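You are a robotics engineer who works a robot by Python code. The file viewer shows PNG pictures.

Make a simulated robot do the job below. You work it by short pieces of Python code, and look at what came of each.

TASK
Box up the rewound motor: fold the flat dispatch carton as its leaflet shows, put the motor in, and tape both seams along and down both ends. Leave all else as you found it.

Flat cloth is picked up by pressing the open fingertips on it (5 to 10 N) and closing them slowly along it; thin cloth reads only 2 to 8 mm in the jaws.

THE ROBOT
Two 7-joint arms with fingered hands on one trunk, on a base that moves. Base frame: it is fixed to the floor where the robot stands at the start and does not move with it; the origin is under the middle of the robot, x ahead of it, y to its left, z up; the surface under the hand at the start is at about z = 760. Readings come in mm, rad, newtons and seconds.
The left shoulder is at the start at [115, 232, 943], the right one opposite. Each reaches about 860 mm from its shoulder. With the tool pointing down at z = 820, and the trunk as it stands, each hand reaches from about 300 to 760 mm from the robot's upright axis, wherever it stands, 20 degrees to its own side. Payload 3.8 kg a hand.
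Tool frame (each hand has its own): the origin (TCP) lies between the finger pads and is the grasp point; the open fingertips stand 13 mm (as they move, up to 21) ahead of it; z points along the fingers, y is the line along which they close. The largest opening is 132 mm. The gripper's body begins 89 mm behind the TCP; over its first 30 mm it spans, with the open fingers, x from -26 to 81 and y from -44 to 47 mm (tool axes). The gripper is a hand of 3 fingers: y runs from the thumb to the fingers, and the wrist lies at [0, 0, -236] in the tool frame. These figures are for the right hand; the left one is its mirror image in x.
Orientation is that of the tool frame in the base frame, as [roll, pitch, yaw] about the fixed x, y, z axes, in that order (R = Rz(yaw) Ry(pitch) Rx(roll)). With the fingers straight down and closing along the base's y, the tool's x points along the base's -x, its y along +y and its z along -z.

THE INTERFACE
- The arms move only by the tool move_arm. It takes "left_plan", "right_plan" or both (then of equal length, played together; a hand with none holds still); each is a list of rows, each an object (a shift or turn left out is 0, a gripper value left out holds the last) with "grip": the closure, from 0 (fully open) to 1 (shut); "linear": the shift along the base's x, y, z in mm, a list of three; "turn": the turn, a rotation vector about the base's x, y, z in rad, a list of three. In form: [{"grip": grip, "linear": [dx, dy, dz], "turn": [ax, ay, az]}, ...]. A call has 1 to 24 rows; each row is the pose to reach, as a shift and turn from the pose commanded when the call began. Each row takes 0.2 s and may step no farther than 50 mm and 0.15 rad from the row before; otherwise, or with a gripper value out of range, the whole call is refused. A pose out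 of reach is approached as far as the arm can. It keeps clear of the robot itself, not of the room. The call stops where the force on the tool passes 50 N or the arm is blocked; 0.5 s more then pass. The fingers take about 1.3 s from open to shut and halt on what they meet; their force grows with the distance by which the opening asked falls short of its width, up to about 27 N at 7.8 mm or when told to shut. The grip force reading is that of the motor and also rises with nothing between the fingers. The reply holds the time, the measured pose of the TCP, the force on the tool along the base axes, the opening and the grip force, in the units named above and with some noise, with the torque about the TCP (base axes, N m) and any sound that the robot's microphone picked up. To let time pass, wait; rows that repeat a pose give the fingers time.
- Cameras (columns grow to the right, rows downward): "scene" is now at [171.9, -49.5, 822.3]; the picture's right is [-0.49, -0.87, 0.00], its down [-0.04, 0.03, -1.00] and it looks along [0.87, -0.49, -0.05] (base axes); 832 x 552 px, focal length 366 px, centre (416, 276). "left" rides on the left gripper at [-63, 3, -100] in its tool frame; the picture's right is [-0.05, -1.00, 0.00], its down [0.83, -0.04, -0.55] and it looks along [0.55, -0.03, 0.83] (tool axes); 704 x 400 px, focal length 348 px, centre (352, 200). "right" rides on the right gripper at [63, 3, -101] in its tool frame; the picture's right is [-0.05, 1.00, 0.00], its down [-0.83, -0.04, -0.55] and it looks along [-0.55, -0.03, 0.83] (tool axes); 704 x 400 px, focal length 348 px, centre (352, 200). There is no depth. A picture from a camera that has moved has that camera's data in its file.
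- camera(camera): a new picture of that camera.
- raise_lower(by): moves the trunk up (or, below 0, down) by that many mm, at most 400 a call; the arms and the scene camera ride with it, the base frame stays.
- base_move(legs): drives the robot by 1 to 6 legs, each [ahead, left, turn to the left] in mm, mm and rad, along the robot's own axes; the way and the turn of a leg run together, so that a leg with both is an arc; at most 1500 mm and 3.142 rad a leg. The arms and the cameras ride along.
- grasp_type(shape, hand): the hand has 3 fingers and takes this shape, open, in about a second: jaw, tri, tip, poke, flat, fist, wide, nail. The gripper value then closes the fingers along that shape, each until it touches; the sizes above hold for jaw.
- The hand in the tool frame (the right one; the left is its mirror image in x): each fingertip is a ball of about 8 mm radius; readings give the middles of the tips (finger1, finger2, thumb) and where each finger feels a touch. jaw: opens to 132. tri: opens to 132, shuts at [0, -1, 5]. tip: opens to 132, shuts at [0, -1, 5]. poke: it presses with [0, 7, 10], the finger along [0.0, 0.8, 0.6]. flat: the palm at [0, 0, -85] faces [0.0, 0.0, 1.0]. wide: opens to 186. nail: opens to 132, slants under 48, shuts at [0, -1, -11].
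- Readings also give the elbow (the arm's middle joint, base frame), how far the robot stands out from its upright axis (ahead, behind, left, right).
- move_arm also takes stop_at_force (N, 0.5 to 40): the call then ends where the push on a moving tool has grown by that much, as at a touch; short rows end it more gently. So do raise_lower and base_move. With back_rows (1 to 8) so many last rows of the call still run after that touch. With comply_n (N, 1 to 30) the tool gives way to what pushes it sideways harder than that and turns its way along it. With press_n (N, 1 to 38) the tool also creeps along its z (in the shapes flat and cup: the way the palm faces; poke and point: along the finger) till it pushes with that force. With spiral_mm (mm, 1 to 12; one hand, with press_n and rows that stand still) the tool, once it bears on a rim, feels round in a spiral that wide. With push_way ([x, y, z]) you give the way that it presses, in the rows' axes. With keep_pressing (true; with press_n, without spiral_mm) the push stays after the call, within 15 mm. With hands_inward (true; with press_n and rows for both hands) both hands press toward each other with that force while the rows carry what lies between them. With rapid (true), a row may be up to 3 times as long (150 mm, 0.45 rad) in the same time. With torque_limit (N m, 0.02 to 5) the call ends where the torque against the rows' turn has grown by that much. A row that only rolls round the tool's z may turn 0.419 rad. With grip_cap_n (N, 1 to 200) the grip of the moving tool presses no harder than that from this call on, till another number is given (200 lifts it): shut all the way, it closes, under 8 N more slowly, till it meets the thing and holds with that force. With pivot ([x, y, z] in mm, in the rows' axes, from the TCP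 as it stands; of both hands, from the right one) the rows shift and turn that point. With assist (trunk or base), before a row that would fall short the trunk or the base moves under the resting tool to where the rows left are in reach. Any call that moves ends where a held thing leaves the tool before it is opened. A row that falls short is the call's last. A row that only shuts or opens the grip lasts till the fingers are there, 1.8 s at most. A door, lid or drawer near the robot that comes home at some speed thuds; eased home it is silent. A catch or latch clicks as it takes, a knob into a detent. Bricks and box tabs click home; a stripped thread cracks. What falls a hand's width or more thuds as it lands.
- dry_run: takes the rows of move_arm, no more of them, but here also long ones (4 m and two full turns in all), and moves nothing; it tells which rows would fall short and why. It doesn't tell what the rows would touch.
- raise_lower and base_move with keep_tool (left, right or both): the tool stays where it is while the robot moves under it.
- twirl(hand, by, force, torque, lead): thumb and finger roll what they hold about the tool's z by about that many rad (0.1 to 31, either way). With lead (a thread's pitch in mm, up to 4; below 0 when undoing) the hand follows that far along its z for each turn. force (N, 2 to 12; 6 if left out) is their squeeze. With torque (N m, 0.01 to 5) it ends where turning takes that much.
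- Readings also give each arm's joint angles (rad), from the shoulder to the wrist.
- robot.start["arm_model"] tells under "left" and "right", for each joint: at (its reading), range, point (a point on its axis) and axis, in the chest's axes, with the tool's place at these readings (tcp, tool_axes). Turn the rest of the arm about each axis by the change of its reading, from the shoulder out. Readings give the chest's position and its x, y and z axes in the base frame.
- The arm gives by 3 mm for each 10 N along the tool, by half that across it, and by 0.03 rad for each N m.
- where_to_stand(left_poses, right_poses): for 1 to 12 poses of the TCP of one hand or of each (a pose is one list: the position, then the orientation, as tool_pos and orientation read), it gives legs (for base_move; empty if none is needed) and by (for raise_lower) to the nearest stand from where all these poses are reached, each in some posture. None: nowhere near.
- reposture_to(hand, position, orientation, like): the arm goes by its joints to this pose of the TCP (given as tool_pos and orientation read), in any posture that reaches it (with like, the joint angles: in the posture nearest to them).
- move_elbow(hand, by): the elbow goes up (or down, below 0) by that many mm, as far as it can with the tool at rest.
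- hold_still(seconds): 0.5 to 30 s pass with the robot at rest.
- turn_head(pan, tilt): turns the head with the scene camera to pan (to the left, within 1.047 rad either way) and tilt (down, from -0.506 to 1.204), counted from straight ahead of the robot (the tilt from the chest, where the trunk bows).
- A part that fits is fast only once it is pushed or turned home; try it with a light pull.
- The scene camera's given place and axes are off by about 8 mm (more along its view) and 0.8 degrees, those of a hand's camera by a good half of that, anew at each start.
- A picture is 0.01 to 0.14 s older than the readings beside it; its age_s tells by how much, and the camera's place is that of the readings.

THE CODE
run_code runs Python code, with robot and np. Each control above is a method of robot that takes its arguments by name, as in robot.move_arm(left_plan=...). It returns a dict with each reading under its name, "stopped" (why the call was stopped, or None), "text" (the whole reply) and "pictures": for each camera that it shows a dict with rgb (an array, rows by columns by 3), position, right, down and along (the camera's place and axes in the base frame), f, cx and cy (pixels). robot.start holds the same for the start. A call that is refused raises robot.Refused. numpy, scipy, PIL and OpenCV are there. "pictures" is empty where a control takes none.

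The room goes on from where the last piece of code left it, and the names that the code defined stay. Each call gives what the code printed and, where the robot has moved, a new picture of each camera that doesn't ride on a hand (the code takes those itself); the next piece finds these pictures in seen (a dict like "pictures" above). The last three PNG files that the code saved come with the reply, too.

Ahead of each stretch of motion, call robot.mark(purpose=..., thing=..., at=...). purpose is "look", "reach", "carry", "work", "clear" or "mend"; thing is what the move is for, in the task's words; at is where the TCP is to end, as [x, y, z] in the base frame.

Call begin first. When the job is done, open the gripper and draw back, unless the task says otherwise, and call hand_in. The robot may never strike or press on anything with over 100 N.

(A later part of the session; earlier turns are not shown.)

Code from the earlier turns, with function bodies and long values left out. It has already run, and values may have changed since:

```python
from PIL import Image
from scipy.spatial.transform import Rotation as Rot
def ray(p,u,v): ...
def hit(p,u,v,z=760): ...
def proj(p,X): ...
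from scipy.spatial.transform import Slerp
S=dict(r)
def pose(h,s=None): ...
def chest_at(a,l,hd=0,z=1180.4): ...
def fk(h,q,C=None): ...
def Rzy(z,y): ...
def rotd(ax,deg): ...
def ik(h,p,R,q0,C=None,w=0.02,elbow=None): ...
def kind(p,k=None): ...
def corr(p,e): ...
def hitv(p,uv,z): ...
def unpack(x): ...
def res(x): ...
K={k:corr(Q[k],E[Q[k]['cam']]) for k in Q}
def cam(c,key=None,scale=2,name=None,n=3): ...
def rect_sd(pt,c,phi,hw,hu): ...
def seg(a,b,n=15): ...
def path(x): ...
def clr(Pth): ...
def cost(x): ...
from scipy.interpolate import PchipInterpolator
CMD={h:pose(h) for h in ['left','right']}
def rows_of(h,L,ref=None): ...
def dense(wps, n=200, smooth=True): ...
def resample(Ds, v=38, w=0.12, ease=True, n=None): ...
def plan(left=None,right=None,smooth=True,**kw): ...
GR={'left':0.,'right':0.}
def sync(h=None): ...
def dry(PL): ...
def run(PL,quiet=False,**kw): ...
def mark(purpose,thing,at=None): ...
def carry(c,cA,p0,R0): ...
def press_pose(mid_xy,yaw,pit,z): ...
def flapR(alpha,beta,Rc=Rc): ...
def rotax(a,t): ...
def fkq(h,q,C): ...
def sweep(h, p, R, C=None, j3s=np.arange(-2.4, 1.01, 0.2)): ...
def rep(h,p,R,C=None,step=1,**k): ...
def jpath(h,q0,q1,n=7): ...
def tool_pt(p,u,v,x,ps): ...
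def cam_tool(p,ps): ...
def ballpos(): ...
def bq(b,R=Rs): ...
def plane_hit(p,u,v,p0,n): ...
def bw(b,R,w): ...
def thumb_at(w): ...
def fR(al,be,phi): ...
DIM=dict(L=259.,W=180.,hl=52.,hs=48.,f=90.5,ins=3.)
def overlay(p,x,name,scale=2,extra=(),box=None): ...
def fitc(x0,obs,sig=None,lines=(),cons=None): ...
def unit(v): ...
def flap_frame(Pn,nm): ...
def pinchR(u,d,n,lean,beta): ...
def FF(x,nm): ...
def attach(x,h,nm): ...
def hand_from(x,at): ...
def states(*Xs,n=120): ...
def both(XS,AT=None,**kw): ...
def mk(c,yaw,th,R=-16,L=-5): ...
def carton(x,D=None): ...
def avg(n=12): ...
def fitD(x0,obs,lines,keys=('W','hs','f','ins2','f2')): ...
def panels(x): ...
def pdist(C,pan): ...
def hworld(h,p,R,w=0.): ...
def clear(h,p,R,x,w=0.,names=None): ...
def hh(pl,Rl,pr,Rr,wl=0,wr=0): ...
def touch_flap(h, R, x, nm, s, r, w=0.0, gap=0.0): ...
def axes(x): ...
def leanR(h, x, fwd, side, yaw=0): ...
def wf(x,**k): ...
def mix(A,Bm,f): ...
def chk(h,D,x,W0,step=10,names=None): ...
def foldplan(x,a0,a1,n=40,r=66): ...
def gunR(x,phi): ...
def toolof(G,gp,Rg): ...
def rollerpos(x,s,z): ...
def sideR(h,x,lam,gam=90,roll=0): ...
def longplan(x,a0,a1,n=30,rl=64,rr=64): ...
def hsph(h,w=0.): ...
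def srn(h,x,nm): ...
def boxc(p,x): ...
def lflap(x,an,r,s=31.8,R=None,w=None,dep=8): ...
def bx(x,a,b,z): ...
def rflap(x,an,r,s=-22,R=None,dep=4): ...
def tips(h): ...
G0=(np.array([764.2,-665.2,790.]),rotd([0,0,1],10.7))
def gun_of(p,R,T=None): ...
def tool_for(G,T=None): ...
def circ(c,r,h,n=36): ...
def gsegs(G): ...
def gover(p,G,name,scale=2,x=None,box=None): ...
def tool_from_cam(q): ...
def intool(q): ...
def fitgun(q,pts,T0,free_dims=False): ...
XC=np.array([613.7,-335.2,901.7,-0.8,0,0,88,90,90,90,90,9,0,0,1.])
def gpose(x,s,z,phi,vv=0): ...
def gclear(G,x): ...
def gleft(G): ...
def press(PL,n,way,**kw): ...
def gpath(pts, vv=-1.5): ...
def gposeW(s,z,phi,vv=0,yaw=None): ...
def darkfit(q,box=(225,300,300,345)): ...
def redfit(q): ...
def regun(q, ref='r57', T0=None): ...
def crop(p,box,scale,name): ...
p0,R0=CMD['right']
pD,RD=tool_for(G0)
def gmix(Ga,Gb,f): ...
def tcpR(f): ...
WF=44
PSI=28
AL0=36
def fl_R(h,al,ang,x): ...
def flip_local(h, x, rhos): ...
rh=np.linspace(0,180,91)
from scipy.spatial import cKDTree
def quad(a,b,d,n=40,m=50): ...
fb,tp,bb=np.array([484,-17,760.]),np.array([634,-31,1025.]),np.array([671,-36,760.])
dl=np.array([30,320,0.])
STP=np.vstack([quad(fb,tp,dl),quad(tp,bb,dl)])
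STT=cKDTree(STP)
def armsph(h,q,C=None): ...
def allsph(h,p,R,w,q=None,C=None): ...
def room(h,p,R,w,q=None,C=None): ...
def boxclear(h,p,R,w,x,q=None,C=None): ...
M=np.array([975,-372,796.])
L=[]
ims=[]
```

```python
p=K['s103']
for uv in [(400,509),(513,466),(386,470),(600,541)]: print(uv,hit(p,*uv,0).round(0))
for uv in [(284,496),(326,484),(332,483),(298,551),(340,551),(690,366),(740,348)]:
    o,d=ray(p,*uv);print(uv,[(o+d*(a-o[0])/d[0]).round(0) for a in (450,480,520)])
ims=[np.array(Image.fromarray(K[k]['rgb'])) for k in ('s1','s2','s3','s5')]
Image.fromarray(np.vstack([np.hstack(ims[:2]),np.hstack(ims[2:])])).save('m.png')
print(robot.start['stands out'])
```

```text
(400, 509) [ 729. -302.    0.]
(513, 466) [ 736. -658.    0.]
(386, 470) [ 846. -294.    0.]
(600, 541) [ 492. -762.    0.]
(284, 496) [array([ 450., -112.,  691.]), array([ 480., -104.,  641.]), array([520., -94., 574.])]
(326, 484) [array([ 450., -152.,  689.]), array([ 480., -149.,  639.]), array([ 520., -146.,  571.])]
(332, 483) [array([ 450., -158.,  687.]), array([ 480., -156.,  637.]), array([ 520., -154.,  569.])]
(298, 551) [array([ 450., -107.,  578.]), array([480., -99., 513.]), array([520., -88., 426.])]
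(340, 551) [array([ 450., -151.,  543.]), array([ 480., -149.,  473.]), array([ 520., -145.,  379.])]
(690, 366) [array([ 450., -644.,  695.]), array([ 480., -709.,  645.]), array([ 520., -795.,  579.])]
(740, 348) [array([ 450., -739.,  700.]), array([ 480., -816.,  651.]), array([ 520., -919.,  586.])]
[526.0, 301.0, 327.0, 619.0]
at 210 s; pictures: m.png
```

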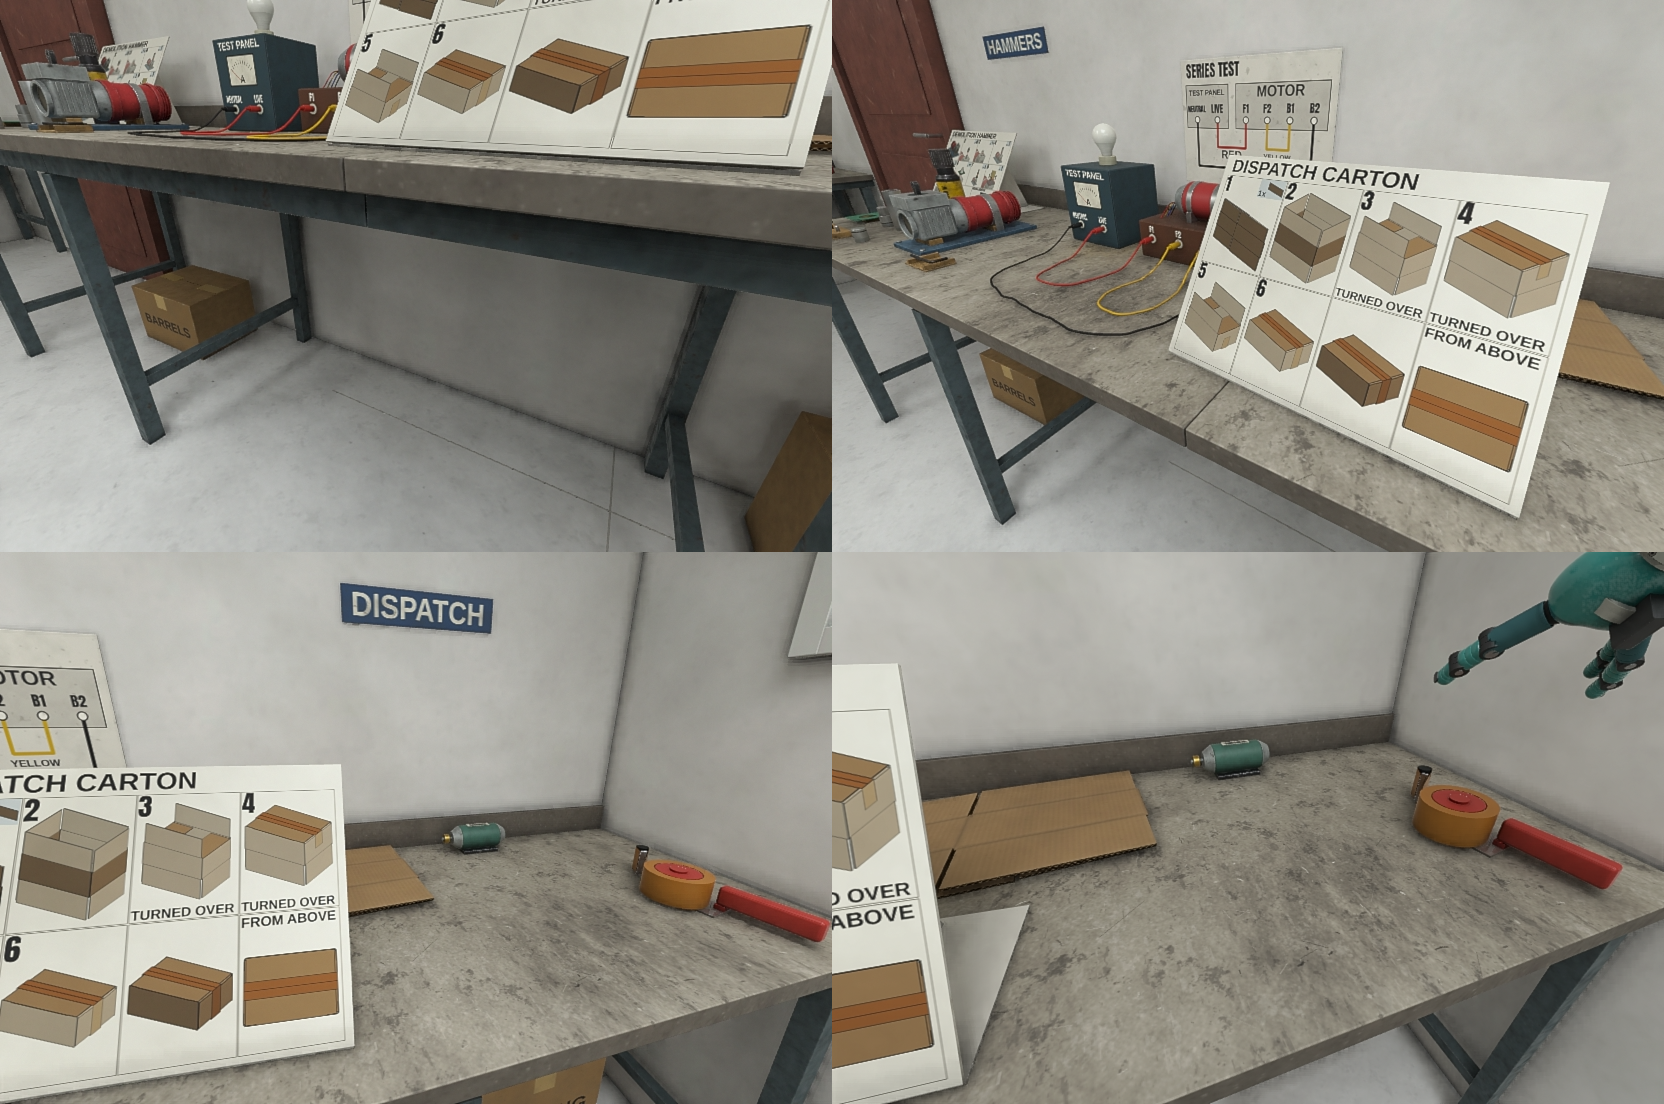

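```python
def xfin(a,l,top=(0,0,0,0)): return np.array([a,l,760+54.5,0,0,0,92,*top,90,90,90,90.])
for a_,l_ in ((570,-250),(570,-275),(570,-300),(585,-275)):
    Cb=chest_at(167,-195,0,1180.4);out=[]
    for ang in (0,30,60,90):
        x=xfin(a_,l_,(0,90,ang,90));R=sideR('left',x,52);p=touch_flap('left',R,x,'Lt',10,55,104)
        q,e=ik('left',p,R,np.array([0.6,.7,-0.5,1.9,-1.18,.82,-2.48]),Cb);out.append((room('left',p,R,104,q,Cb)['stand'],round(e)))
    x=xfin(a_,l_);Cm=chest_at(167,-195,0,931)
    th=np.radians(32);R=Rzy([np.sin(th),0.12,-np.cos(th)],[np.cos(th),0,np.sin(th)]);p=np.array([975,-372,797.])
    o=[(e_[0].round(2),e_[1].round(),boxclear('right',p,R,80,x,e_[0],Cm)) for e_ in sweep('right',p,R,Cm,j3s=[-1.6,-1,-0.5,0,0.5]) if e_[2]>0.03]
    print(a_,l_,out);[print('    ',e_) for e_ in o]
```

```text
570 -250 [(10, 0), (26, 0), (30, 0), (26, 0)]
     (array([ 2.32,  0.93, -1.6 ,  0.99,  1.63, -1.  ,  0.58]), array([ 582., -531.,  998.]), ('Rt', 77))
     (array([ 2.32,  0.93, -1.6 ,  0.99, -1.51,  1.  , -2.56]), array([ 582., -531.,  998.]), ('Rt', 77))
     (array([ 2.06,  0.87, -1.  ,  0.99,  1.21, -1.26,  0.54]), array([ 589., -531.,  935.]), ('Rt', 73))
     (array([ 2.06,  0.87, -1.  ,  0.99, -1.93,  1.26, -2.6 ]), array([ 589., -531.,  935.]), ('Rt', 73))
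     (array([ 1.9 ,  0.71, -0.5 ,  0.98,  0.83, -1.46,  0.41]), array([ 593., -503.,  885.]), ('Rt', 63))
     (array([ 1.9 ,  0.71, -0.5 ,  0.98, -2.31,  1.46, -2.73]), array([ 593., -503.,  885.]), ('Rt', 63))
     (array([ 1.85,  0.47,  0.  ,  0.98,  0.36, -1.6 ,  0.19]), array([ 594., -449.,  850.]), ('Rt', 37))
     (array([ 1.85,  0.47,  0.  ,  0.98, -2.78,  1.6 , -2.95]), array([ 594., -449.,  850.]), ('Rt', 37))
     (array([ 1.9 ,  0.23,  0.5 ,  0.98, -0.14, -1.63, -0.08]), array([ 591., -383.,  849.]), ('Rw', -14))
570 -275 [(19, 0), (34, 0), (38, 0), (32, 0)]
     (array([ 2.32,  0.93, -1.6 ,  0.99,  1.63, -1.  ,  0.58]), array([ 582., -531.,  998.]), ('Rt', 56))
     (array([ 2.32,  0.93, -1.6 ,  0.99, -1.51,  1.  , -2.56]), array([ 582., -531.,  998.]), ('Rt', 56))
     (array([ 2.06,  0.87, -1.  ,  0.99,  1.21, -1.26,  0.54]), array([ 589., -531.,  935.]), ('Rt', 51))
     (array([ 2.06,  0.87, -1.  ,  0.99, -1.93,  1.26, -2.6 ]), array([ 589., -531.,  935.]), ('Rt', 51))
     (array([ 1.9 ,  0.71, -0.5 ,  0.98,  0.83, -1.46,  0.41]), array([ 593., -503.,  885.]), ('Rt', 39))
     (array([ 1.9 ,  0.71, -0.5 ,  0.98, -2.31,  1.46, -2.73]), array([ 593., -503.,  885.]), ('Rt', 39))
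     (array([ 1.85,  0.47,  0.  ,  0.98,  0.36, -1.6 ,  0.19]), array([ 594., -449.,  850.]), ('Rt', 14))
     (array([ 1.85,  0.47,  0.  ,  0.98, -2.78,  1.6 , -2.95]), array([ 594., -449.,  850.]), ('Rt', 14))
     (array([ 1.9 ,  0.23,  0.5 ,  0.98, -0.14, -1.63, -0.08]), array([ 591., -383.,  849.]), ('Rw', -39))
570 -300 [(30, 0), (43, 0), (44, 0), (42, 0)]
     (array([ 2.32,  0.93, -1.6 ,  0.99,  1.63, -1.  ,  0.58]), array([ 582., -531.,  998.]), ('Rt', 33))
     (array([ 2.32,  0.93, -1.6 ,  0.99, -1.51,  1.  , -2.56]), array([ 582., -531.,  998.]), ('Rt', 33))
     (array([ 2.06,  0.87, -1.  ,  0.99,  1.21, -1.26,  0.54]), array([ 589., -531.,  935.]), ('Rt', 28))
     (array([ 2.06,  0.87, -1.  ,  0.99, -1.93,  1.26, -2.6 ]), array([ 589., -531.,  935.]), ('Rt', 28))
     (array([ 1.9 ,  0.71, -0.5 ,  0.98,  0.83, -1.46,  0.41]), array([ 593., -503.,  885.]), ('Rt', 15))
     (array([ 1.9 ,  0.71, -0.5 ,  0.98, -2.31,  1.46, -2.73]), array([ 593., -503.,  885.]), ('Rt', 15))
     (array([ 1.85,  0.47,  0.  ,  0.98,  0.36, -1.6 ,  0.19]), array([ 594., -449.,  850.]), ('Rt', -10))
     (array([ 1.85,  0.47,  0.  ,  0.98, -2.78,  1.6 , -2.95]), array([ 594., -449.,  850.]), ('Rt', -10))
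     (array([ 1.9 ,  0.23,  0.5 ,  0.98, -0.14, -1.63, -0.08]), array([ 591., -383.,  849.]), ('Rw', -56))
585 -275 [(9, 0), (22, 0), (26, 0), (19, 0)]
     (array([ 2.32,  0.93, -1.6 ,  0.99,  1.63, -1.  ,  0.58]), array([ 582., -531.,  998.]), ('Rt', 50))
     (array([ 2.32,  0.93, -1.6 ,  0.99, -1.51,  1.  , -2.56]), array([ 582., -531.,  998.]), ('Rt', 51))
     (array([ 2.06,  0.87, -1.  ,  0.99,  1.21, -1.26,  0.54]), array([ 589., -531.,  935.]), ('Rt', 44))
     (array([ 2.06,  0.87, -1.  ,  0.99, -1.93,  1.26, -2.6 ]), array([ 589., -531.,  935.]), ('Rt', 44))
     (array([ 1.9 ,  0.71, -0.5 ,  0.98,  0.83, -1.46,  0.41]), array([ 593., -503.,  885.]), ('Rt', 34))
     (array([ 1.9 ,  0.71, -0.5 ,  0.98, -2.31,  1.46, -2.73]), array([ 593., -503.,  885.]), ('Rt', 34))
     (array([ 1.85,  0.47,  0.  ,  0.98,  0.36, -1.6 ,  0.19]), array([ 594., -449.,  850.]), ('Rt', 10))
     (array([ 1.85,  0.47,  0.  ,  0.98, -2.78,  1.6 , -2.95]), array([ 594., -449.,  850.]), ('Rt', 10))
     (array([ 1.9 ,  0.23,  0.5 ,  0.98, -0.14, -1.63, -0.08]), array([ 591., -383.,  849.]), ('Rw', -39))
at 210 s; pictures: none, as the robot has not moved
```

```python
def boxpts(x):
    Pn=carton(x);return np.array([v for k,v in Pn.items() if k.endswith('o')])
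def flip_path(x,cf,uax=-6,zax=899,inter=4.5,yawf=None):
    u,v,k=axes(x);c0=bx(x,uax,0,zax);rh=np.linspace(0,180,91)
    loc={h:flip_local(h,x,rh) for h in ('left','right')};BP=boxpts(x)-c0
    low=np.array([-(BP@rotd(v,r_).T)[:,2].min() for r_ in rh])
    # centre path
    zc=PchipInterpolator([0,4,15,40,80,120,150,170,180],[zax,zax+22,zax+58,zax+78,zax+66,zax+32,zax+3,cf[2]+42,cf[2]+14])(rh)
    ac=PchipInterpolator([0,6,50,120,172,180],[c0[0],c0[0]-3,535,535,cf[0],cf[0]])(rh)
    lc=PchipInterpolator([0,6,100,180],[c0[1],c0[1],cf[1]-10,cf[1]])(rh)
    D={'left':[],'right':[]};Cc=np.c_[ac,lc,zc]
    for i,r_ in enumerate(rh):
        Y=rotd(k,0 if yawf is None else yawf*r_/180)
        for h,sg in (('left',1),('right',-1)):
            D[h].append((Cc[i]+Y@(sg*(91.8-inter)*v+loc[h][i][0]),Y@loc[h][i][1],1-WF/(132 if h=='left' else 186)))
    return D,Cc,zc-low-760,low
D,Cc,gap,low=flip_path(XC,np.array([576,-290,817.]))
print(gap[::5].round(),low[-1])
for h,q in (('left',np.array([1.0,.45,-0.6,1.5,-1.5,1.2,-1.2])),('right',np.array([.5,.9,0,1.6,1.9,-1.2,-.4]))):
    for i in range(0,91,6):
        p,R,g=D[h][i];q,e=ik(h,p,R,q);print(h,2*i,p.round(),q.round(2),round(e,1),room(h,p,R,WF,q),fk(h,q)[2][3].round())
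    p,R,g=D[h][-1];print(room(h,p-[0,0,16],R,WF,q))
```

```text
[ 0. 24. 27. 25. 23. 22. 24. 31. 43. 58. 43. 31. 24. 21. 23. 25. 24. 20. 14.] 56.50000000000003
left 0 [ 609. -230.  901.] [ 0.82  0.28 -0.58  1.4  -2.05  0.67 -0.17] 0.0 {'stand': 45, 'bench': 95, 'wall': 572} [271. 148. 949.]
left 12 [ 600. -230.  953.] [ 0.93  0.32 -0.54  1.47 -2.01  0.9   0.1 ] 0.0 {'stand': 57, 'bench': 153, 'wall': 572} [297. 152. 977.]
left 24 [ 577. -227.  969.] [ 0.96  0.33 -0.51  1.48 -1.9   1.05  0.24] 0.0 {'stand': 57, 'bench': 172, 'wall': 575} [306. 154. 988.]
left 36 [ 553. -223.  976.] [ 0.96  0.33 -0.47  1.47 -1.76  1.15  0.34] 0.0 {'stand': 59, 'bench': 183, 'wall': 579} [305. 157. 988.]
left 48 [ 538. -217.  974.] [ 0.93  0.31 -0.42  1.4  -1.62  1.22  0.39] 0.0 {'stand': 56, 'bench': 184, 'wall': 585} [301. 154. 982.]
left 60 [ 537. -211.  969.] [ 0.92  0.28 -0.36  1.28 -1.48  1.28  0.42] 0.0 {'stand': 31, 'bench': 163, 'wall': 591} [297. 145. 975.]
left 72 [ 536. -205.  962.] [ 0.87  0.24 -0.3   1.2  -1.37  1.3   0.47] 0.0 {'stand': 13, 'bench': 141, 'wall': 597} [286. 139. 962.]
left 84 [ 533. -200.  955.] [ 0.8   0.21 -0.26  1.17 -1.3   1.28  0.57] 0.0 {'stand': 5, 'bench': 123, 'wall': 602} [268. 134. 944.]
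left 96 [ 530. -197.  945.] [ 0.72  0.17 -0.22  1.17 -1.23  1.24  0.68] 0.0 {'stand': 2, 'bench': 107, 'wall': 606} [246. 129. 925.]
left 108 [ 527. -194.  933.] [ 0.63  0.12 -0.2   1.18 -1.17  1.18  0.8 ] 0.0 {'stand': 4, 'bench': 87, 'wall': 609} [220. 121. 906.]
left 120 [ 524. -191.  922.] [ 0.53  0.09 -0.19  1.26 -1.16  1.07  0.96] 0.0 {'stand': 16, 'bench': 63, 'wall': 611} [188. 116. 888.]
left 132 [ 526. -189.  914.] [ 0.44  0.07 -0.22  1.36 -1.18  0.91  1.17] 0.0 {'stand': 30, 'bench': 56, 'wall': 613} [161. 115. 876.]
left 144 [ 536. -187.  906.] [ 0.39  0.09 -0.27  1.44 -1.26  0.73  1.44] 0.0 {'stand': 39, 'bench': 61, 'wall': 615} [147. 120. 872.]
left 156 [ 548. -186.  892.] [ 0.4   0.14 -0.35  1.5  -1.4   0.56  1.79] 0.0 {'stand': 42, 'bench': 63, 'wall': 616} [148. 134. 873.]
left 168 [ 557. -185.  868.] [ 0.42  0.17 -0.4   1.51 -1.64  0.49  2.22] 0.0 {'stand': 39, 'bench': 47, 'wall': 617} [155. 144. 876.]
left 180 [ 558. -185.  839.] [ 0.43  0.17 -0.39  1.49 -1.86  0.56  2.58] 0.0 {'stand': 32, 'bench': 28, 'wall': 617} [159. 141. 877.]
{'stand': 26, 'bench': 12, 'wall': 617}
right 0 [ 604. -440.  898.] [ 0.44  0.67  0.11  1.22  1.94 -1.12 -0.94] 0.0 {'stand': 391, 'bench': 87, 'wall': 147} [ 175. -565.  947.]
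right 12 [ 595. -440.  950.] [ 0.46  0.82  0.06  1.37  1.91 -1.13 -0.53] 0.0 {'stand': 391, 'bench': 151, 'wall': 145} [ 177. -598.  980.]
right 24 [ 572. -438.  968.] [ 0.47  0.91  0.02  1.42  1.95 -1.22 -0.29] 0.0 {'stand': 391, 'bench': 178, 'wall': 142} [ 177. -616. 1003.]
right 36 [ 547. -433.  975.] [ 0.49  0.96 -0.01  1.42  2.02 -1.32 -0.12] 0.0 {'stand': 388, 'bench': 192, 'wall': 138} [ 179. -625. 1017.]
right 48 [ 533. -428.  974.] [ 0.54  0.96 -0.06  1.34  2.09 -1.43  0.01] 0.0 {'stand': 384, 'bench': 197, 'wall': 133} [ 191. -622. 1022.]
right 60 [ 533. -421.  969.] [ 0.62  0.92 -0.12  1.18  2.16 -1.55  0.1 ] 0.0 {'stand': 378, 'bench': 189, 'wall': 130} [ 213. -608. 1022.]
right 72 [ 532. -415.  962.] [ 0.67  0.87 -0.15  1.03  2.23 -1.65  0.2 ] 0.0 {'stand': 372, 'bench': 176, 'wall': 129} [ 230. -593. 1017.]
right 84 [ 531. -409.  955.] [ 0.69  0.81 -0.17  0.92  2.31 -1.7   0.33] 0.0 {'stand': 366, 'bench': 155, 'wall': 130} [ 236. -579. 1007.]
right 96 [ 528. -405.  945.] [ 0.62  0.78 -0.15  0.92  2.39 -1.65  0.49] 0.0 {'stand': 364, 'bench': 131, 'wall': 134} [ 223. -575.  989.]
right 108 [ 524. -403.  934.] [ 0.5   0.77 -0.13  1.04  2.46 -1.5   0.67] 0.0 {'stand': 362, 'bench': 107, 'wall': 141} [ 191. -580.  970.]
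right 120 [ 520. -401.  924.] [ 0.38  0.77 -0.12  1.2   2.5  -1.32  0.86] 0.0 {'stand': 361, 'bench': 95, 'wall': 150} [ 155. -588.  958.]
right 132 [ 523. -400.  916.] [ 0.29  0.81 -0.14  1.35  2.51 -1.11  1.06] 0.0 {'stand': 359, 'bench': 86, 'wall': 162} [ 128. -599.  957.]
right 144 [ 533. -398.  908.] [ 0.26  0.87 -0.19  1.45  2.5  -0.92  1.27] 0.0 {'stand': 357, 'bench': 82, 'wall': 152} [ 119. -613.  969.]
right 156 [ 546. -396.  895.] [ 0.29  0.95 -0.29  1.49  2.48 -0.78  1.5 ] 0.0 {'stand': 354, 'bench': 75, 'wall': 138} [ 126. -627.  988.]
right 168 [ 555. -395.  871.] [ 0.36  1.02 -0.43  1.48  2.44 -0.7   1.72] 0.0 {'stand': 353, 'bench': 58, 'wall': 130} [ 143. -635. 1008.]
right 180 [ 557. -395.  842.] [ 0.46  1.05 -0.57  1.42  2.41 -0.72  1.93] 0.0 {'stand': 352, 'bench': 36, 'wall': 130} [ 164. -635. 1022.]
{'stand': 353, 'bench': 20, 'wall': 130}
at 210 s; pictures: none, as the robot has not moved
```

```python
PSI=36;AL0=35
def flip_path(x,cf,uax=-6,zax=899,inter=4.5,yawf=None):
    u,v,k=axes(x);c0=bx(x,uax,0,zax);rh=np.linspace(0,180,91)
    loc={h:flip_local(h,x,rh) for h in ('left','right')};BP=boxpts(x)-c0
    low=np.array([-(BP@rotd(v,r_).T)[:,2].min() for r_ in rh])
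    zc=PchipInterpolator([0,4,15,45,85,120,150,170,180],[zax,zax+22,zax+58,zax+82,zax+80,zax+52,zax+10,cf[2]+46,cf[2]+14])(rh)
    ac=PchipInterpolator([0,6,70,112,174,180],[c0[0],c0[0]-3,508,508,cf[0],cf[0]])(rh)
    lc=PchipInterpolator([0,100,176,180],[c0[1],c0[1],cf[1],cf[1]])(rh)
    D={'left':[],'right':[]};Cc=np.c_[ac,lc,zc]
    for i,r_ in enumerate(rh):
        Y=rotd(k,0 if yawf is None else yawf*r_/180)
        for h,sg in (('left',1),('right',-1)):
            D[h].append((Cc[i]+Y@(sg*(91.8-inter)*v+loc[h][i][0]),Y@loc[h][i][1],1-WF/(132 if h=='left' else 186)))
    return D,Cc,zc-low-760,low
D,Cc,gap,low=flip_path(XC,np.array([576,-292,817.]))
print(gap[::5].round(),low[-1])
for h,q in (('left',np.array([1.0,.45,-0.6,1.5,-1.5,1.2,-1.2])),('right',np.array([.5,.9,0,1.6,1.9,-1.2,-.4]))):
    for i in range(0,91,10):
        p,R,g=D[h][i];q,e=ik(h,p,R,q);print(h,2*i,p.round(),q.round(2),round(e,1),room(h,p,R,WF,q),fk(h,q)[2][3].round())
    p,R,g=D[h][-1];print(room(h,p-[0,0,16],R,WF,q))
pl0,Rl0=CMD['left'];pL,RL,gL=D['left'][0];u_,v_,k_=axes(XC)
preL=pL+26*v_
sl=Slerp([0,1],Rot.from_matrix([Rl0,RL]))
wayL=[(pl0+[-2,8,24],sl(0.03).as_matrix(),GR['left']-0.03),(np.array([592,-212,985.]),sl(0.4).as_matrix(),0.5),(preL+[-6,8,32],sl(0.88).as_matrix(),gL),(preL,RL,gL)]
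PLl=plan(left=wayL,v=40,w=0.12);q=np.array(S['left_joint angles'])
for p,R,g in PLl['left']:
    q,e=ik('left',p,R,q);print(p.round(),q.round(2),room('left',p,R,132*(1-g),q),boxclear('left',p,R,132*(1-g),XC))
```

```text
[ 0. 24. 27. 26. 27. 27. 32. 42. 58. 77. 64. 52. 44. 38. 34. 32. 29. 24. 14.] 56.50000000000003
left 0 [ 609. -230.  901.] [ 0.89  0.32 -0.63  1.35 -1.93  0.72 -0.08] 0.0 {'stand': 39, 'bench': 99, 'wall': 572} [289. 154. 968.]
left 20 [ 590. -230.  965.] [ 1.03  0.34 -0.55  1.37 -1.8   1.03  0.24] 0.0 {'stand': 57, 'bench': 169, 'wall': 572} [ 319.  152. 1006.]
left 40 [ 550. -230.  979.] [ 1.02  0.33 -0.5   1.35 -1.6   1.18  0.42] 0.0 {'stand': 58, 'bench': 191, 'wall': 572} [ 318.  150. 1004.]
left 60 [ 515. -230.  976.] [ 0.92  0.29 -0.44  1.34 -1.42  1.23  0.58] 0.0 {'stand': 46, 'bench': 168, 'wall': 572} [297. 148. 976.]
left 80 [ 506. -231.  973.] [ 0.8   0.23 -0.38  1.32 -1.29  1.18  0.76] 0.0 {'stand': 32, 'bench': 146, 'wall': 572} [267. 140. 944.]
left 100 [ 501. -231.  963.] [ 0.65  0.17 -0.34  1.37 -1.22  1.05  0.97] 0.0 {'stand': 37, 'bench': 124, 'wall': 572} [225. 133. 910.]
left 120 [ 499. -222.  944.] [ 0.48  0.14 -0.35  1.47 -1.2   0.86  1.22] 0.0 {'stand': 58, 'bench': 92, 'wall': 580} [175. 131. 883.]
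left 140 [ 521. -206.  923.] [ 0.42  0.18 -0.41  1.55 -1.29  0.6   1.64] 0.0 {'stand': 64, 'bench': 88, 'wall': 596} [156. 146. 877.]
left 160 [ 549. -191.  892.] [ 0.48  0.29 -0.52  1.58 -1.62  0.41  2.35] 0.0 {'stand': 52, 'bench': 71, 'wall': 611} [174. 174. 889.]
left 180 [ 560. -187.  842.] [ 0.51  0.26 -0.49  1.51 -1.91  0.56  2.87] 0.0 {'stand': 32, 'bench': 38, 'wall': 615} [184. 164. 891.]
{'stand': 25, 'bench': 22, 'wall': 615}
right 0 [ 604. -440.  898.] [ 0.47  0.72  0.06  1.21  1.93 -1.14 -0.78] 0.0 {'stand': 391, 'bench': 95, 'wall': 144} [ 183. -575.  960.]
right 20 [ 584. -440.  963.] [ 0.54  0.91 -0.03  1.33  1.94 -1.26 -0.26] 0.0 {'stand': 392, 'bench': 177, 'wall': 139} [ 194. -613. 1011.]
right 40 [ 545. -440.  979.] [ 0.58  0.99 -0.08  1.3   2.07 -1.45  0.02] 0.0 {'stand': 396, 'bench': 201, 'wall': 125} [ 199. -624. 1033.]
right 60 [ 511. -440.  977.] [ 0.59  0.98 -0.11  1.19  2.22 -1.61  0.22] 0.0 {'stand': 399, 'bench': 192, 'wall': 110} [ 202. -621. 1031.]
right 80 [ 503. -440.  973.] [ 0.61  0.91 -0.15  1.02  2.36 -1.72  0.44] 0.0 {'stand': 400, 'bench': 171, 'wall': 101} [ 212. -606. 1018.]
right 100 [ 498. -439.  963.] [ 0.49  0.89 -0.13  1.08  2.51 -1.6   0.72] 0.0 {'stand': 402, 'bench': 142, 'wall': 101} [ 182. -608.  995.]
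right 120 [ 496. -433.  946.] [ 0.29  0.91 -0.12  1.31  2.59 -1.29  1.02] 0.0 {'stand': 396, 'bench': 117, 'wall': 119} [ 128. -623.  984.]
right 140 [ 518. -417.  925.] [ 0.24  0.98 -0.21  1.48  2.58 -0.96  1.34] 0.0 {'stand': 377, 'bench': 101, 'wall': 129} [ 114. -636.  997.]
right 160 [ 547. -402.  895.] [ 0.37  1.08 -0.43  1.5   2.52 -0.74  1.72] 0.0 {'stand': 359, 'bench': 81, 'wall': 119} [ 142. -646. 1026.]
right 180 [ 559. -397.  844.] [ 0.56  1.09 -0.67  1.37  2.43 -0.78  2.07] 0.0 {'stand': 353, 'bench': 43, 'wall': 128} [ 183. -637. 1041.]
{'stand': 354, 'bench': 27, 'wall': 128}
[ 585. -266.  981.] [ 1.45  0.48 -1.14  1.17 -1.17  0.82 -2.43] {'stand': 80, 'bench': 201, 'wall': 535} ('Lt', 6)
[ 585. -258.  986.] [ 1.44  0.51 -1.13  1.2  -1.15  0.82 -2.35] {'stand': 76, 'bench': 202, 'wall': 543} ('Lt', 7)
[ 585. -249.  986.] [ 1.42  0.53 -1.13  1.22 -1.12  0.8  -2.26] {'stand': 69, 'bench': 197, 'wall': 548} ('Lt', 2)
[ 586. -241.  986.] [ 1.4   0.56 -1.13  1.24 -1.09  0.78 -2.18] {'stand': 61, 'bench': 193, 'wall': 553} ('Lt', 7)
[ 587. -233.  986.] [ 1.38  0.58 -1.13  1.26 -1.07  0.76 -2.09] {'stand': 54, 'bench': 189, 'wall': 559} ('Lt', 15)
[ 588. -226.  986.] [ 1.37  0.6  -1.13  1.27 -1.04  0.74 -2.01] {'stand': 48, 'bench': 186, 'wall': 564} ('Lt', 19)
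[ 590. -220.  986.] [ 1.36  0.62 -1.13  1.29 -1.02  0.71 -1.92] {'stand': 44, 'bench': 183, 'wall': 569} ('Lt', 24)
[ 591. -215.  985.] [ 1.35  0.64 -1.14  1.31 -1.    0.68 -1.82] {'stand': 42, 'bench': 181, 'wall': 573} ('Lt', 29)
[ 592. -212.  985.] [ 1.34  0.66 -1.15  1.33 -0.97  0.65 -1.73] {'stand': 40, 'bench': 180, 'wall': 576} ('Lt', 32)
[ 593. -209.  984.] [ 1.33  0.67 -1.17  1.35 -0.95  0.61 -1.63] {'stand': 39, 'bench': 178, 'wall': 578} ('Lt', 35)
[ 594. -206.  981.] [ 1.33  0.69 -1.19  1.37 -0.93  0.57 -1.53] {'stand': 37, 'bench': 175, 'wall': 581} ('Lw', 39)
[ 595. -204.  978.] [ 1.33  0.7  -1.21  1.38 -0.91  0.52 -1.43] {'stand': 36, 'bench': 171, 'wall': 583} ('Lw', 41)
[ 596. -202.  973.] [ 1.33  0.71 -1.24  1.4  -0.89  0.47 -1.34] {'stand': 35, 'bench': 166, 'wall': 586} ('Lw', 41)
[ 597. -200.  967.] [ 1.33  0.72 -1.27  1.41 -0.87  0.42 -1.24] {'stand': 33, 'bench': 161, 'wall': 589} ('Lw', 38)
[ 598. -199.  961.] [ 1.34  0.73 -1.31  1.43 -0.84  0.37 -1.15] {'stand': 30, 'bench': 155, 'wall': 592} ('Lt', 34)
[ 600. -197.  954.] [ 1.34  0.73 -1.35  1.44 -0.81  0.32 -1.06] {'stand': 26, 'bench': 150, 'wall': 595} ('Lt', 29)
[ 601. -196.  946.] [ 1.35  0.73 -1.39  1.44 -0.78  0.27 -0.97] {'stand': 24, 'bench': 142, 'wall': 598} ('Lt', 26)
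[ 602. -196.  938.] [ 1.37  0.73 -1.43  1.45 -0.74  0.22 -0.88] {'stand': 22, 'bench': 134, 'wall': 600} ('Lt', 25)
[ 604. -196.  929.] [ 1.38  0.72 -1.48  1.45 -0.69  0.17 -0.8 ] {'stand': 22, 'bench': 126, 'wall': 602} ('Lw', 25)
[ 607. -199.  917.] [ 1.39  0.7  -1.52  1.43 -0.64  0.12 -0.73] {'stand': 25, 'bench': 114, 'wall': 600} ('Lw', 24)
[ 608. -202.  906.] [ 1.39  0.68 -1.54  1.41 -0.6   0.1  -0.69] {'stand': 25, 'bench': 104, 'wall': 599} ('Lw', 22)
[ 609. -204.  901.] [ 1.39  0.67 -1.55  1.4  -0.59  0.09 -0.67] {'stand': 25, 'bench': 99, 'wall': 598} ('Lw', 22)
at 210 s; pictures: none, as the robot has not moved
```

```python
wayR=[(p0+[-38,-6,12],tcpR(0.03),1),(np.array([398,-402,1037.]),tcpR(0.19),1),(np.array([462,-515,1015.]),tcpR(0.52),1),(np.array([572,-602,930.]),tcpR(0.88),1),(pD+[-8,0,45],RD,1),(pD+[0,0,9],RD,1)]
wayL=[(pl0+[-2,6,30],sl(0.02).as_matrix(),GR['left']-0.04),(np.array([590,-214,998.]),sl(0.36).as_matrix(),0.5),(preL+[-10,4,36],sl(0.88).as_matrix(),gL),(preL+[0,-2,0],RL,gL)]
a=plan(right=wayR,v=38,w=0.115)['right'];b=plan(left=wayL,v=40,w=0.135)['left'];print(len(a),len(b))
n=24
Dr=dense([CMD['right']+(1,)]+wayR);Dl=dense([CMD['left']+(GR['left'],)]+wayL)
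a=resample({'right':Dr},v=38,w=0.115,n=24)['right'];b=resample({'left':Dl},v=40,w=0.135,n=22)['left']
b=[CMD['left']+(GR['left'],)]*2+b
PL={'left':b,'right':a}
print([gclear(gun_of(p,R),XC)[0] for p,R,g in a]);print([boxclear('left',p,R,132*(1-g),XC)[1] for p,R,g in b])
r=dry(PL)
```

```text
21 20
[9.9, 32.1, 35.4, 35.0, 35.8, 27.4, 26.1, 38.1, 45.0, 55.2, 63.6, 69.1, 72.7, 76.5, 83.2, 93.4, 105.0, 115.3, 125.1, 133.7, 140.4, 143.6, 143.5, 143.5]
[-10, -10, 5, 15, 12, 11, 16, 23, 30, 34, 36, 37, 38, 39, 39, 38, 37, 32, 27, 22, 21, 21, 20, 20]
DRY 24 rows: every row is in reach
left fingertips at the last pose, as now bent (base frame): [[481.0, -392.0, 852.0], [459.0, -398.0, 861.0], [524.0, -431.0, 945.0]]
right fingertips at the last pose, as now bent (base frame): [[385.0, -756.0, 797.0], [407.0, -759.0, 805.0], [377.0, -872.0, 800.0]]
at 210 s; pictures: scene
```

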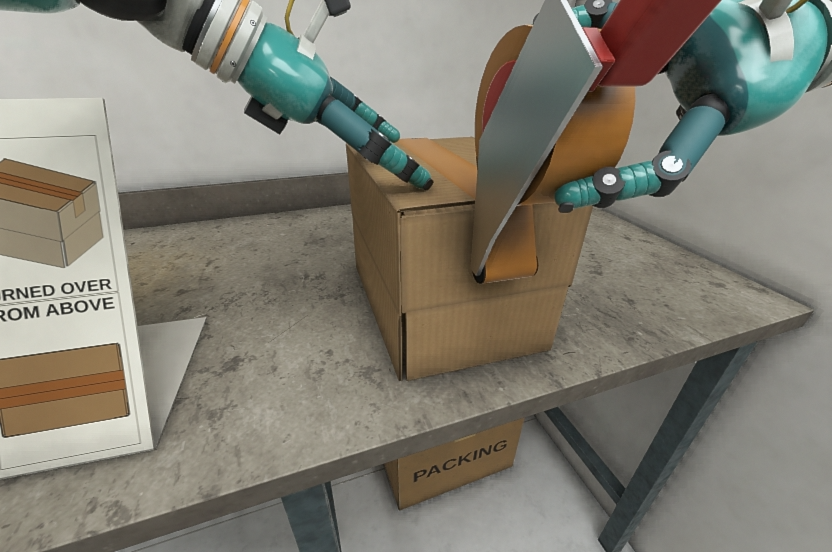

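```python
mark('carry','tape gun',wayR[-1][0])
run(PL)
qr=cam('right','r104',2,'r.png');T=regun(qr)
G=gun_of(*pose('right'),T);print(G[0],G[1].round(3))
qs=cam('scene','s104',2,'s.png');ql=cam('left','l104',2,'l.png')
```

```text
t 215.3 stopped: None
left p [ 607.9 -206.8  902.4] z [ 0.39 -0.82 -0.42] y [-0.58  0.13 -0.8 ] F [ 0.4 -0.3  0.6] T [-0.04  0.02  0.01] w 44.6 gf 0.0
   q [ 1.38  0.66 -1.54  1.41 -0.67  0.08 -0.58] elbow [ 353.  209. 1118.]
right p [ 648.1 -624.6  804.3] z [ 0.39  0.1  -0.92] y [-0.2   0.98  0.02] F [ 0.3  0.4 -5.1] T [ 0.02 -0.06  0.  ] w 97.7 gf 27.0
   q [ 0.84  0.91 -0.37  0.84  1.15 -1.14 -1.93] elbow [ 261. -586. 1049.]
  >> right_touch: [[11.6, 51.8, 5.2], [-11.3, 51.5, 4.5], [0.3, -52.6, 3.3]]
  >> left joints allow a turn about the tool's z of: [2.967, -5.411]
  >> right joints allow a turn about the tool's z of: [5.585, -1.047]
  >> stops so far: 1
seat [ 0.4 -0.3 -1.1  2.5 -4.8 -0.5] res [ 0.2 -0.3 -0.   0.  -0.   0.  -0.1] roller [-99.2 -61.9  40.1]
[ 765.383 -663.384  806.043] [[ 0.98  -0.194 -0.052]
 [ 0.195  0.981  0.015]
 [ 0.048 -0.025  0.999]]
at 215 s; pictures: scene, r.png, s.png, l.png
```

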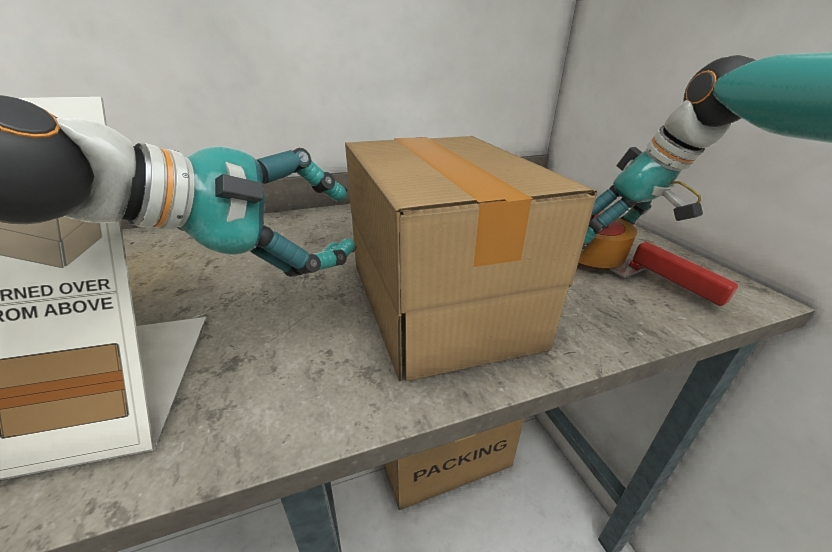

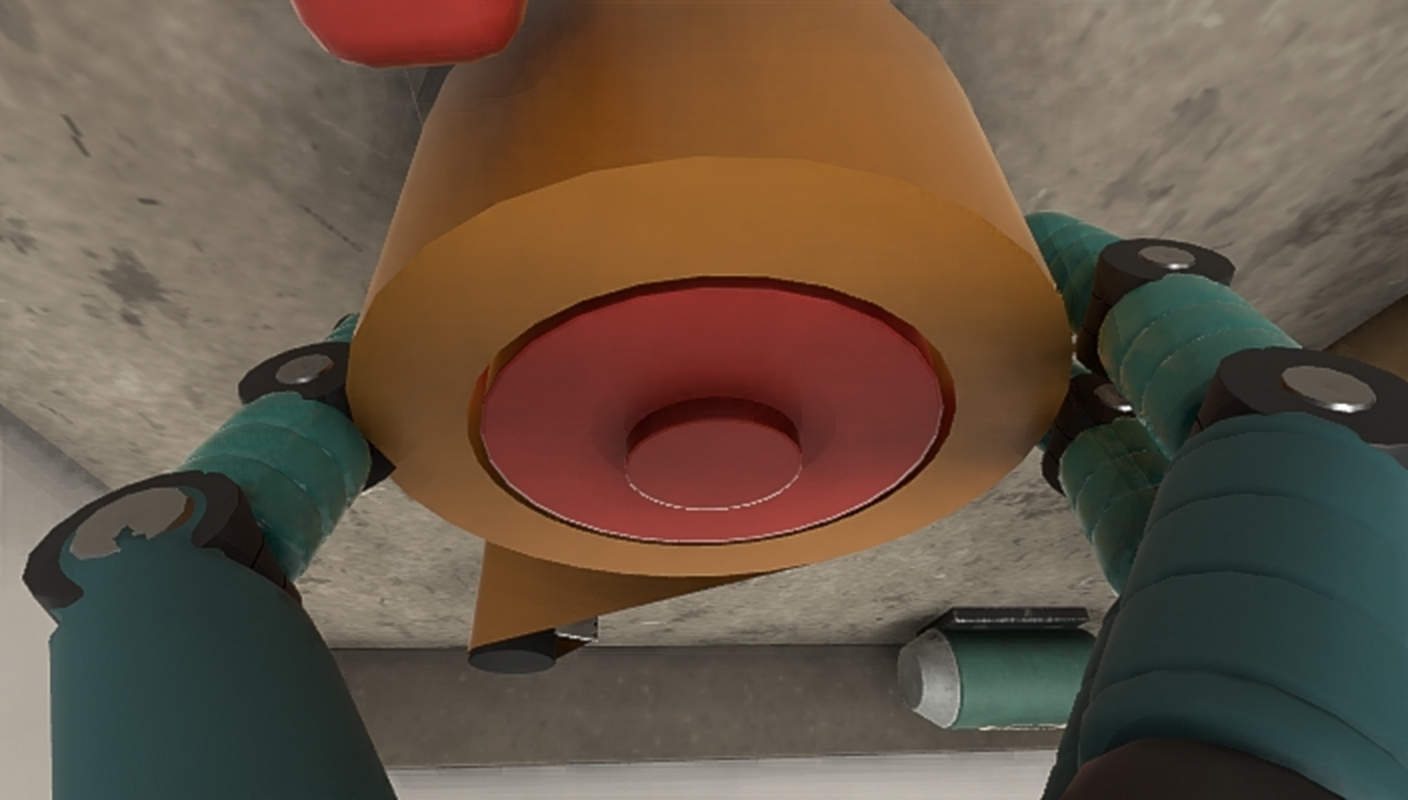

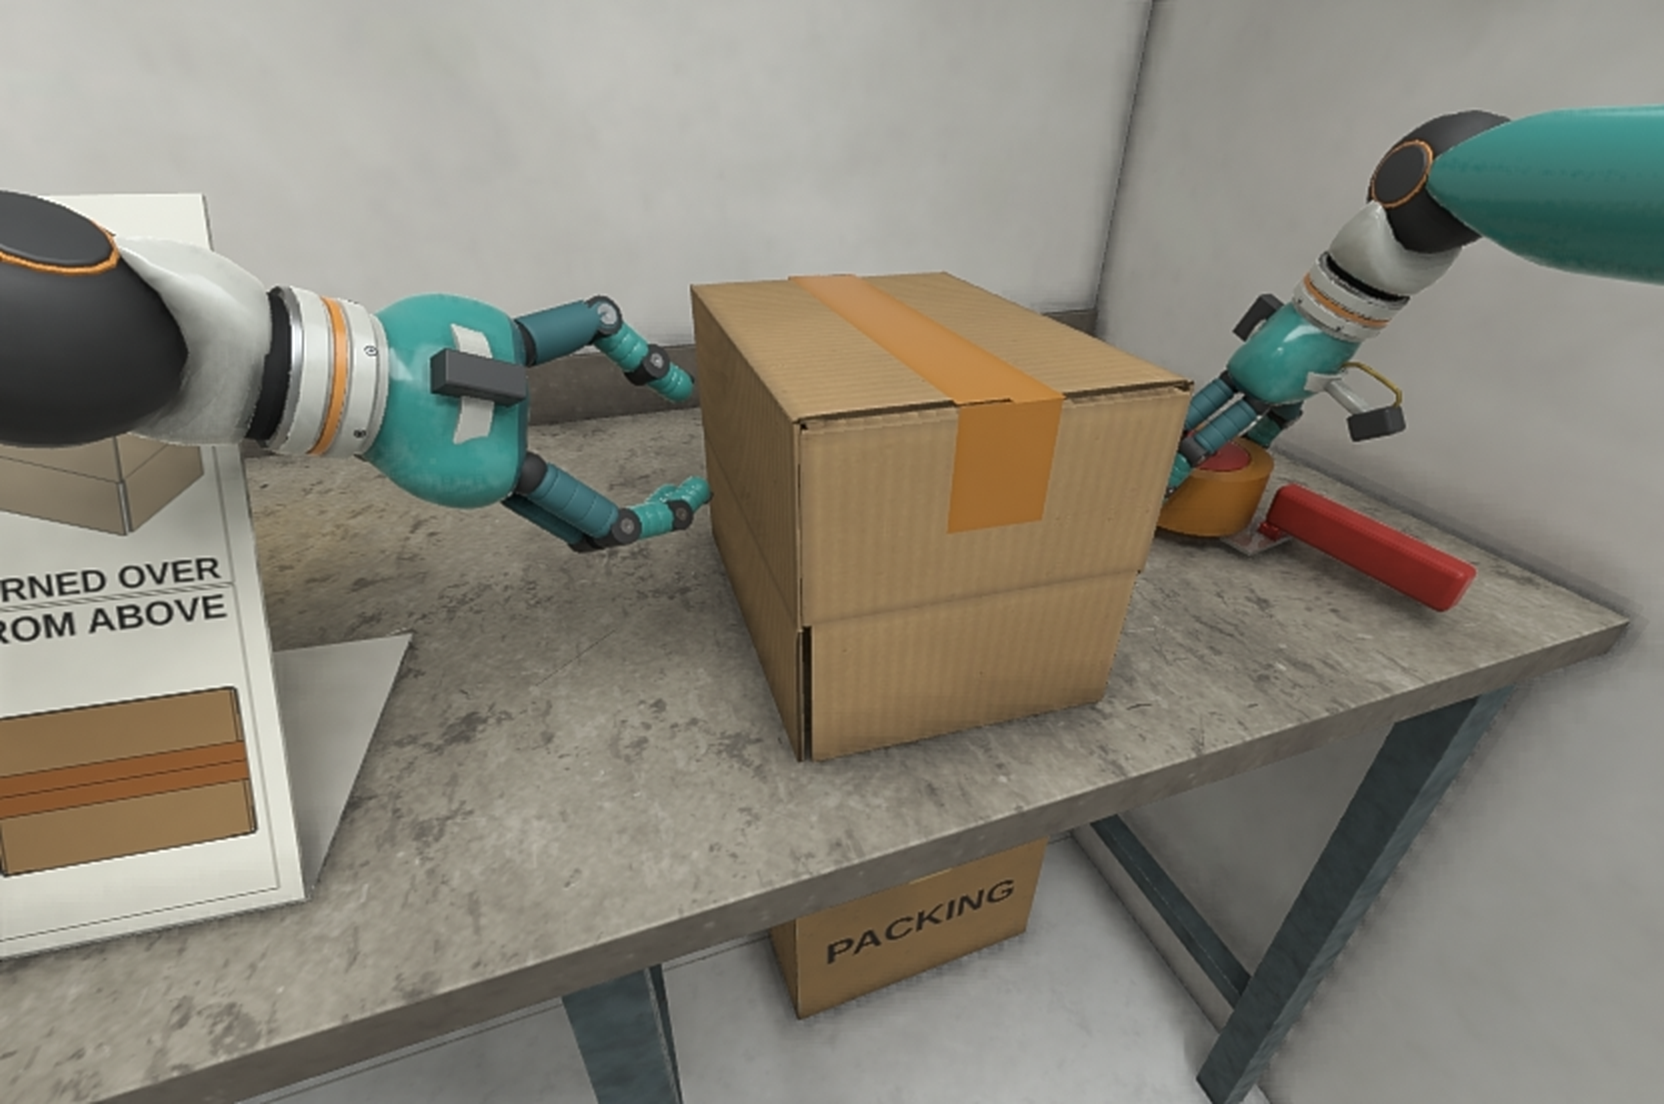

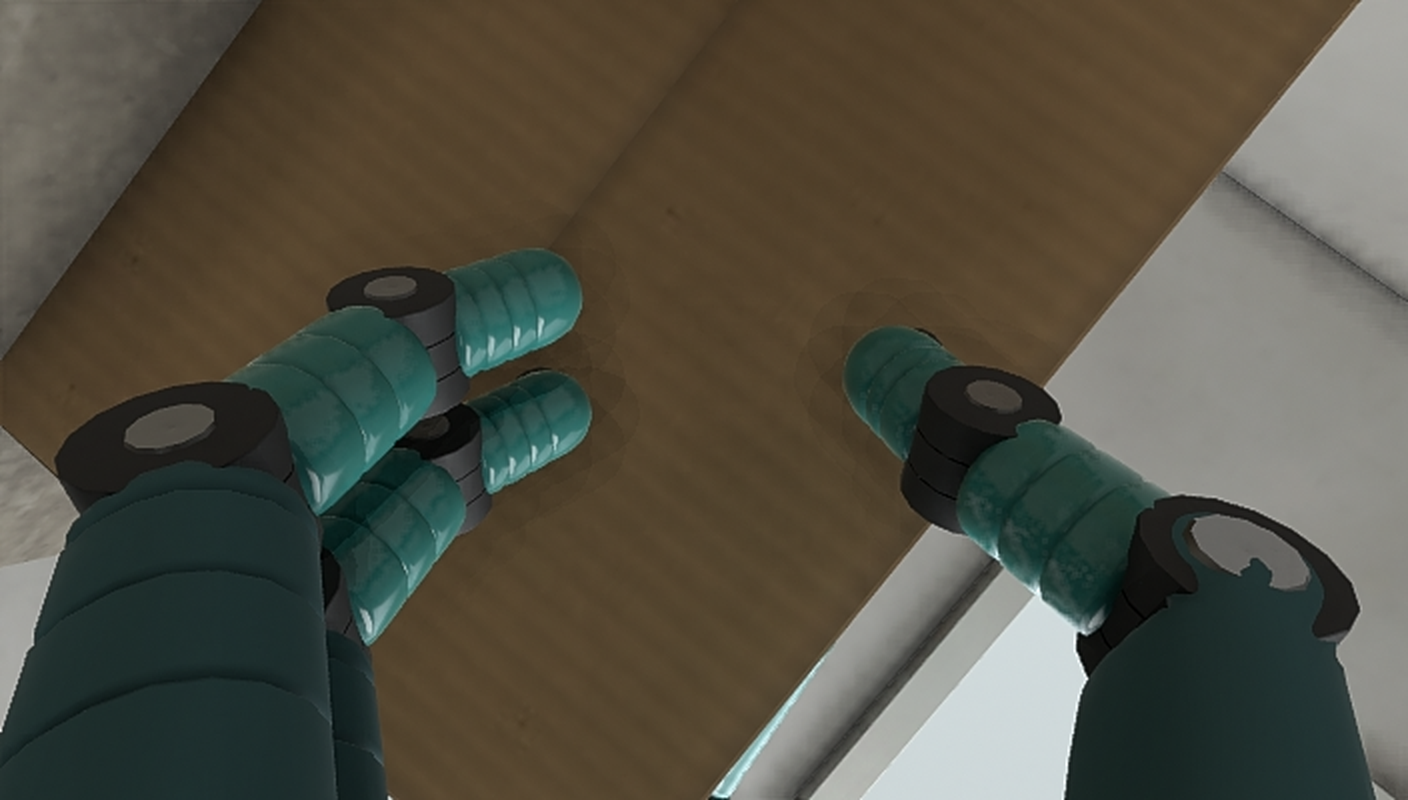

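```python
GT=T;pD,RD=tool_for(G0);print(pD)
mark('carry','tape gun',pD)
PL=plan(right=[(pD+[0,0,-1.5],RD,1)],v=5,w=0.03);print(len(PL['right']))
run(PL,stop_at_force=7)
```

```text
[ 647.356 -625.308  794.96 ]
4
t 216.7 stopped: None
left p [ 608.1 -206.5  902.2] z [ 0.39 -0.82 -0.42] y [-0.58  0.13 -0.8 ] F [-0.5  0.8 -0.3] T [0.   0.   0.02] w 44.6 gf 0.0
   q [ 1.38  0.66 -1.54  1.41 -0.68  0.08 -0.59] elbow [ 356.  211. 1120.]
right p [ 647.4 -625.3  795.2] z [ 0.34  0.11 -0.93] y [-0.2   0.98  0.04] F [ 0.2  0.6 -0.4] T [-0.1  -0.01  0.01] w 97.6 gf 27.3
   q [ 0.9   0.87 -0.39  0.71  1.15 -1.17 -1.99] elbow [ 281. -572. 1057.]
  >> right_touch: [[12.1, 51.7, 4.6], [-11.3, 51.8, 5.4], [0.3, -53.1, 3.8]]
  >> right joints allow a turn about the tool's z of: [5.236, -1.047]
  >> stops so far: 1
at 217 s; pictures: scene
```

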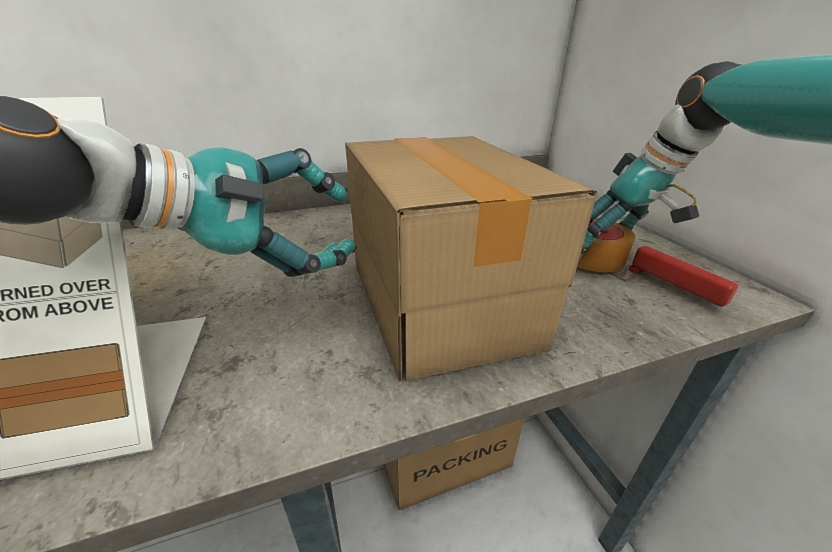

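```python
obs=[('s104','Ltw1o',398,210.5),('s104','Rtw0o',596.5,191),('s104','Ltw0o',345.5,142.7),('s104','Rtw1o',472.5,136.3),('s104','Lbw1o',399,315),('s104','Lbf1o',399,380),('s104','Nbf1o',552,350.3),('s104','Nbf0o',406,380.3)]
X1=fitc(XC,obs,sig=[20,20,1.5,5,.3,.3,3]+[.3]*4+[3]*4,lines=[('l104','Ltw0o','Ltw1o',679,0),('l104','Ltw0o','Ltw1o',611,87),('l104','Ltw0o','Ltw1o',356,397),('l104','Lbf0o','Lbf1o',130,0),('l104','Lbf0o','Lbf1o',2,178)])
pDs,RDs=pose('right');GD=gun_of(pDs,RDs);print(GD[0])
```

```text
fit [ 612.  -335.3  903.9   -0.5   -0.1    0.3   87.6   90.    90.    90.    90.     9.     0.    -0.8    0.1] res [-0.4 -2.3  1.9 -1.3 -1.2 -2.8 -1.3 -2.   0.   0.7 -0.9  1.8 -1.2  0.3 -1.2  0.9  0.  -2.  -2.3  0.8  0.3]
[ 764.564 -664.233  790.869]
at 217 s; pictures: none, as the robot has not moved
```

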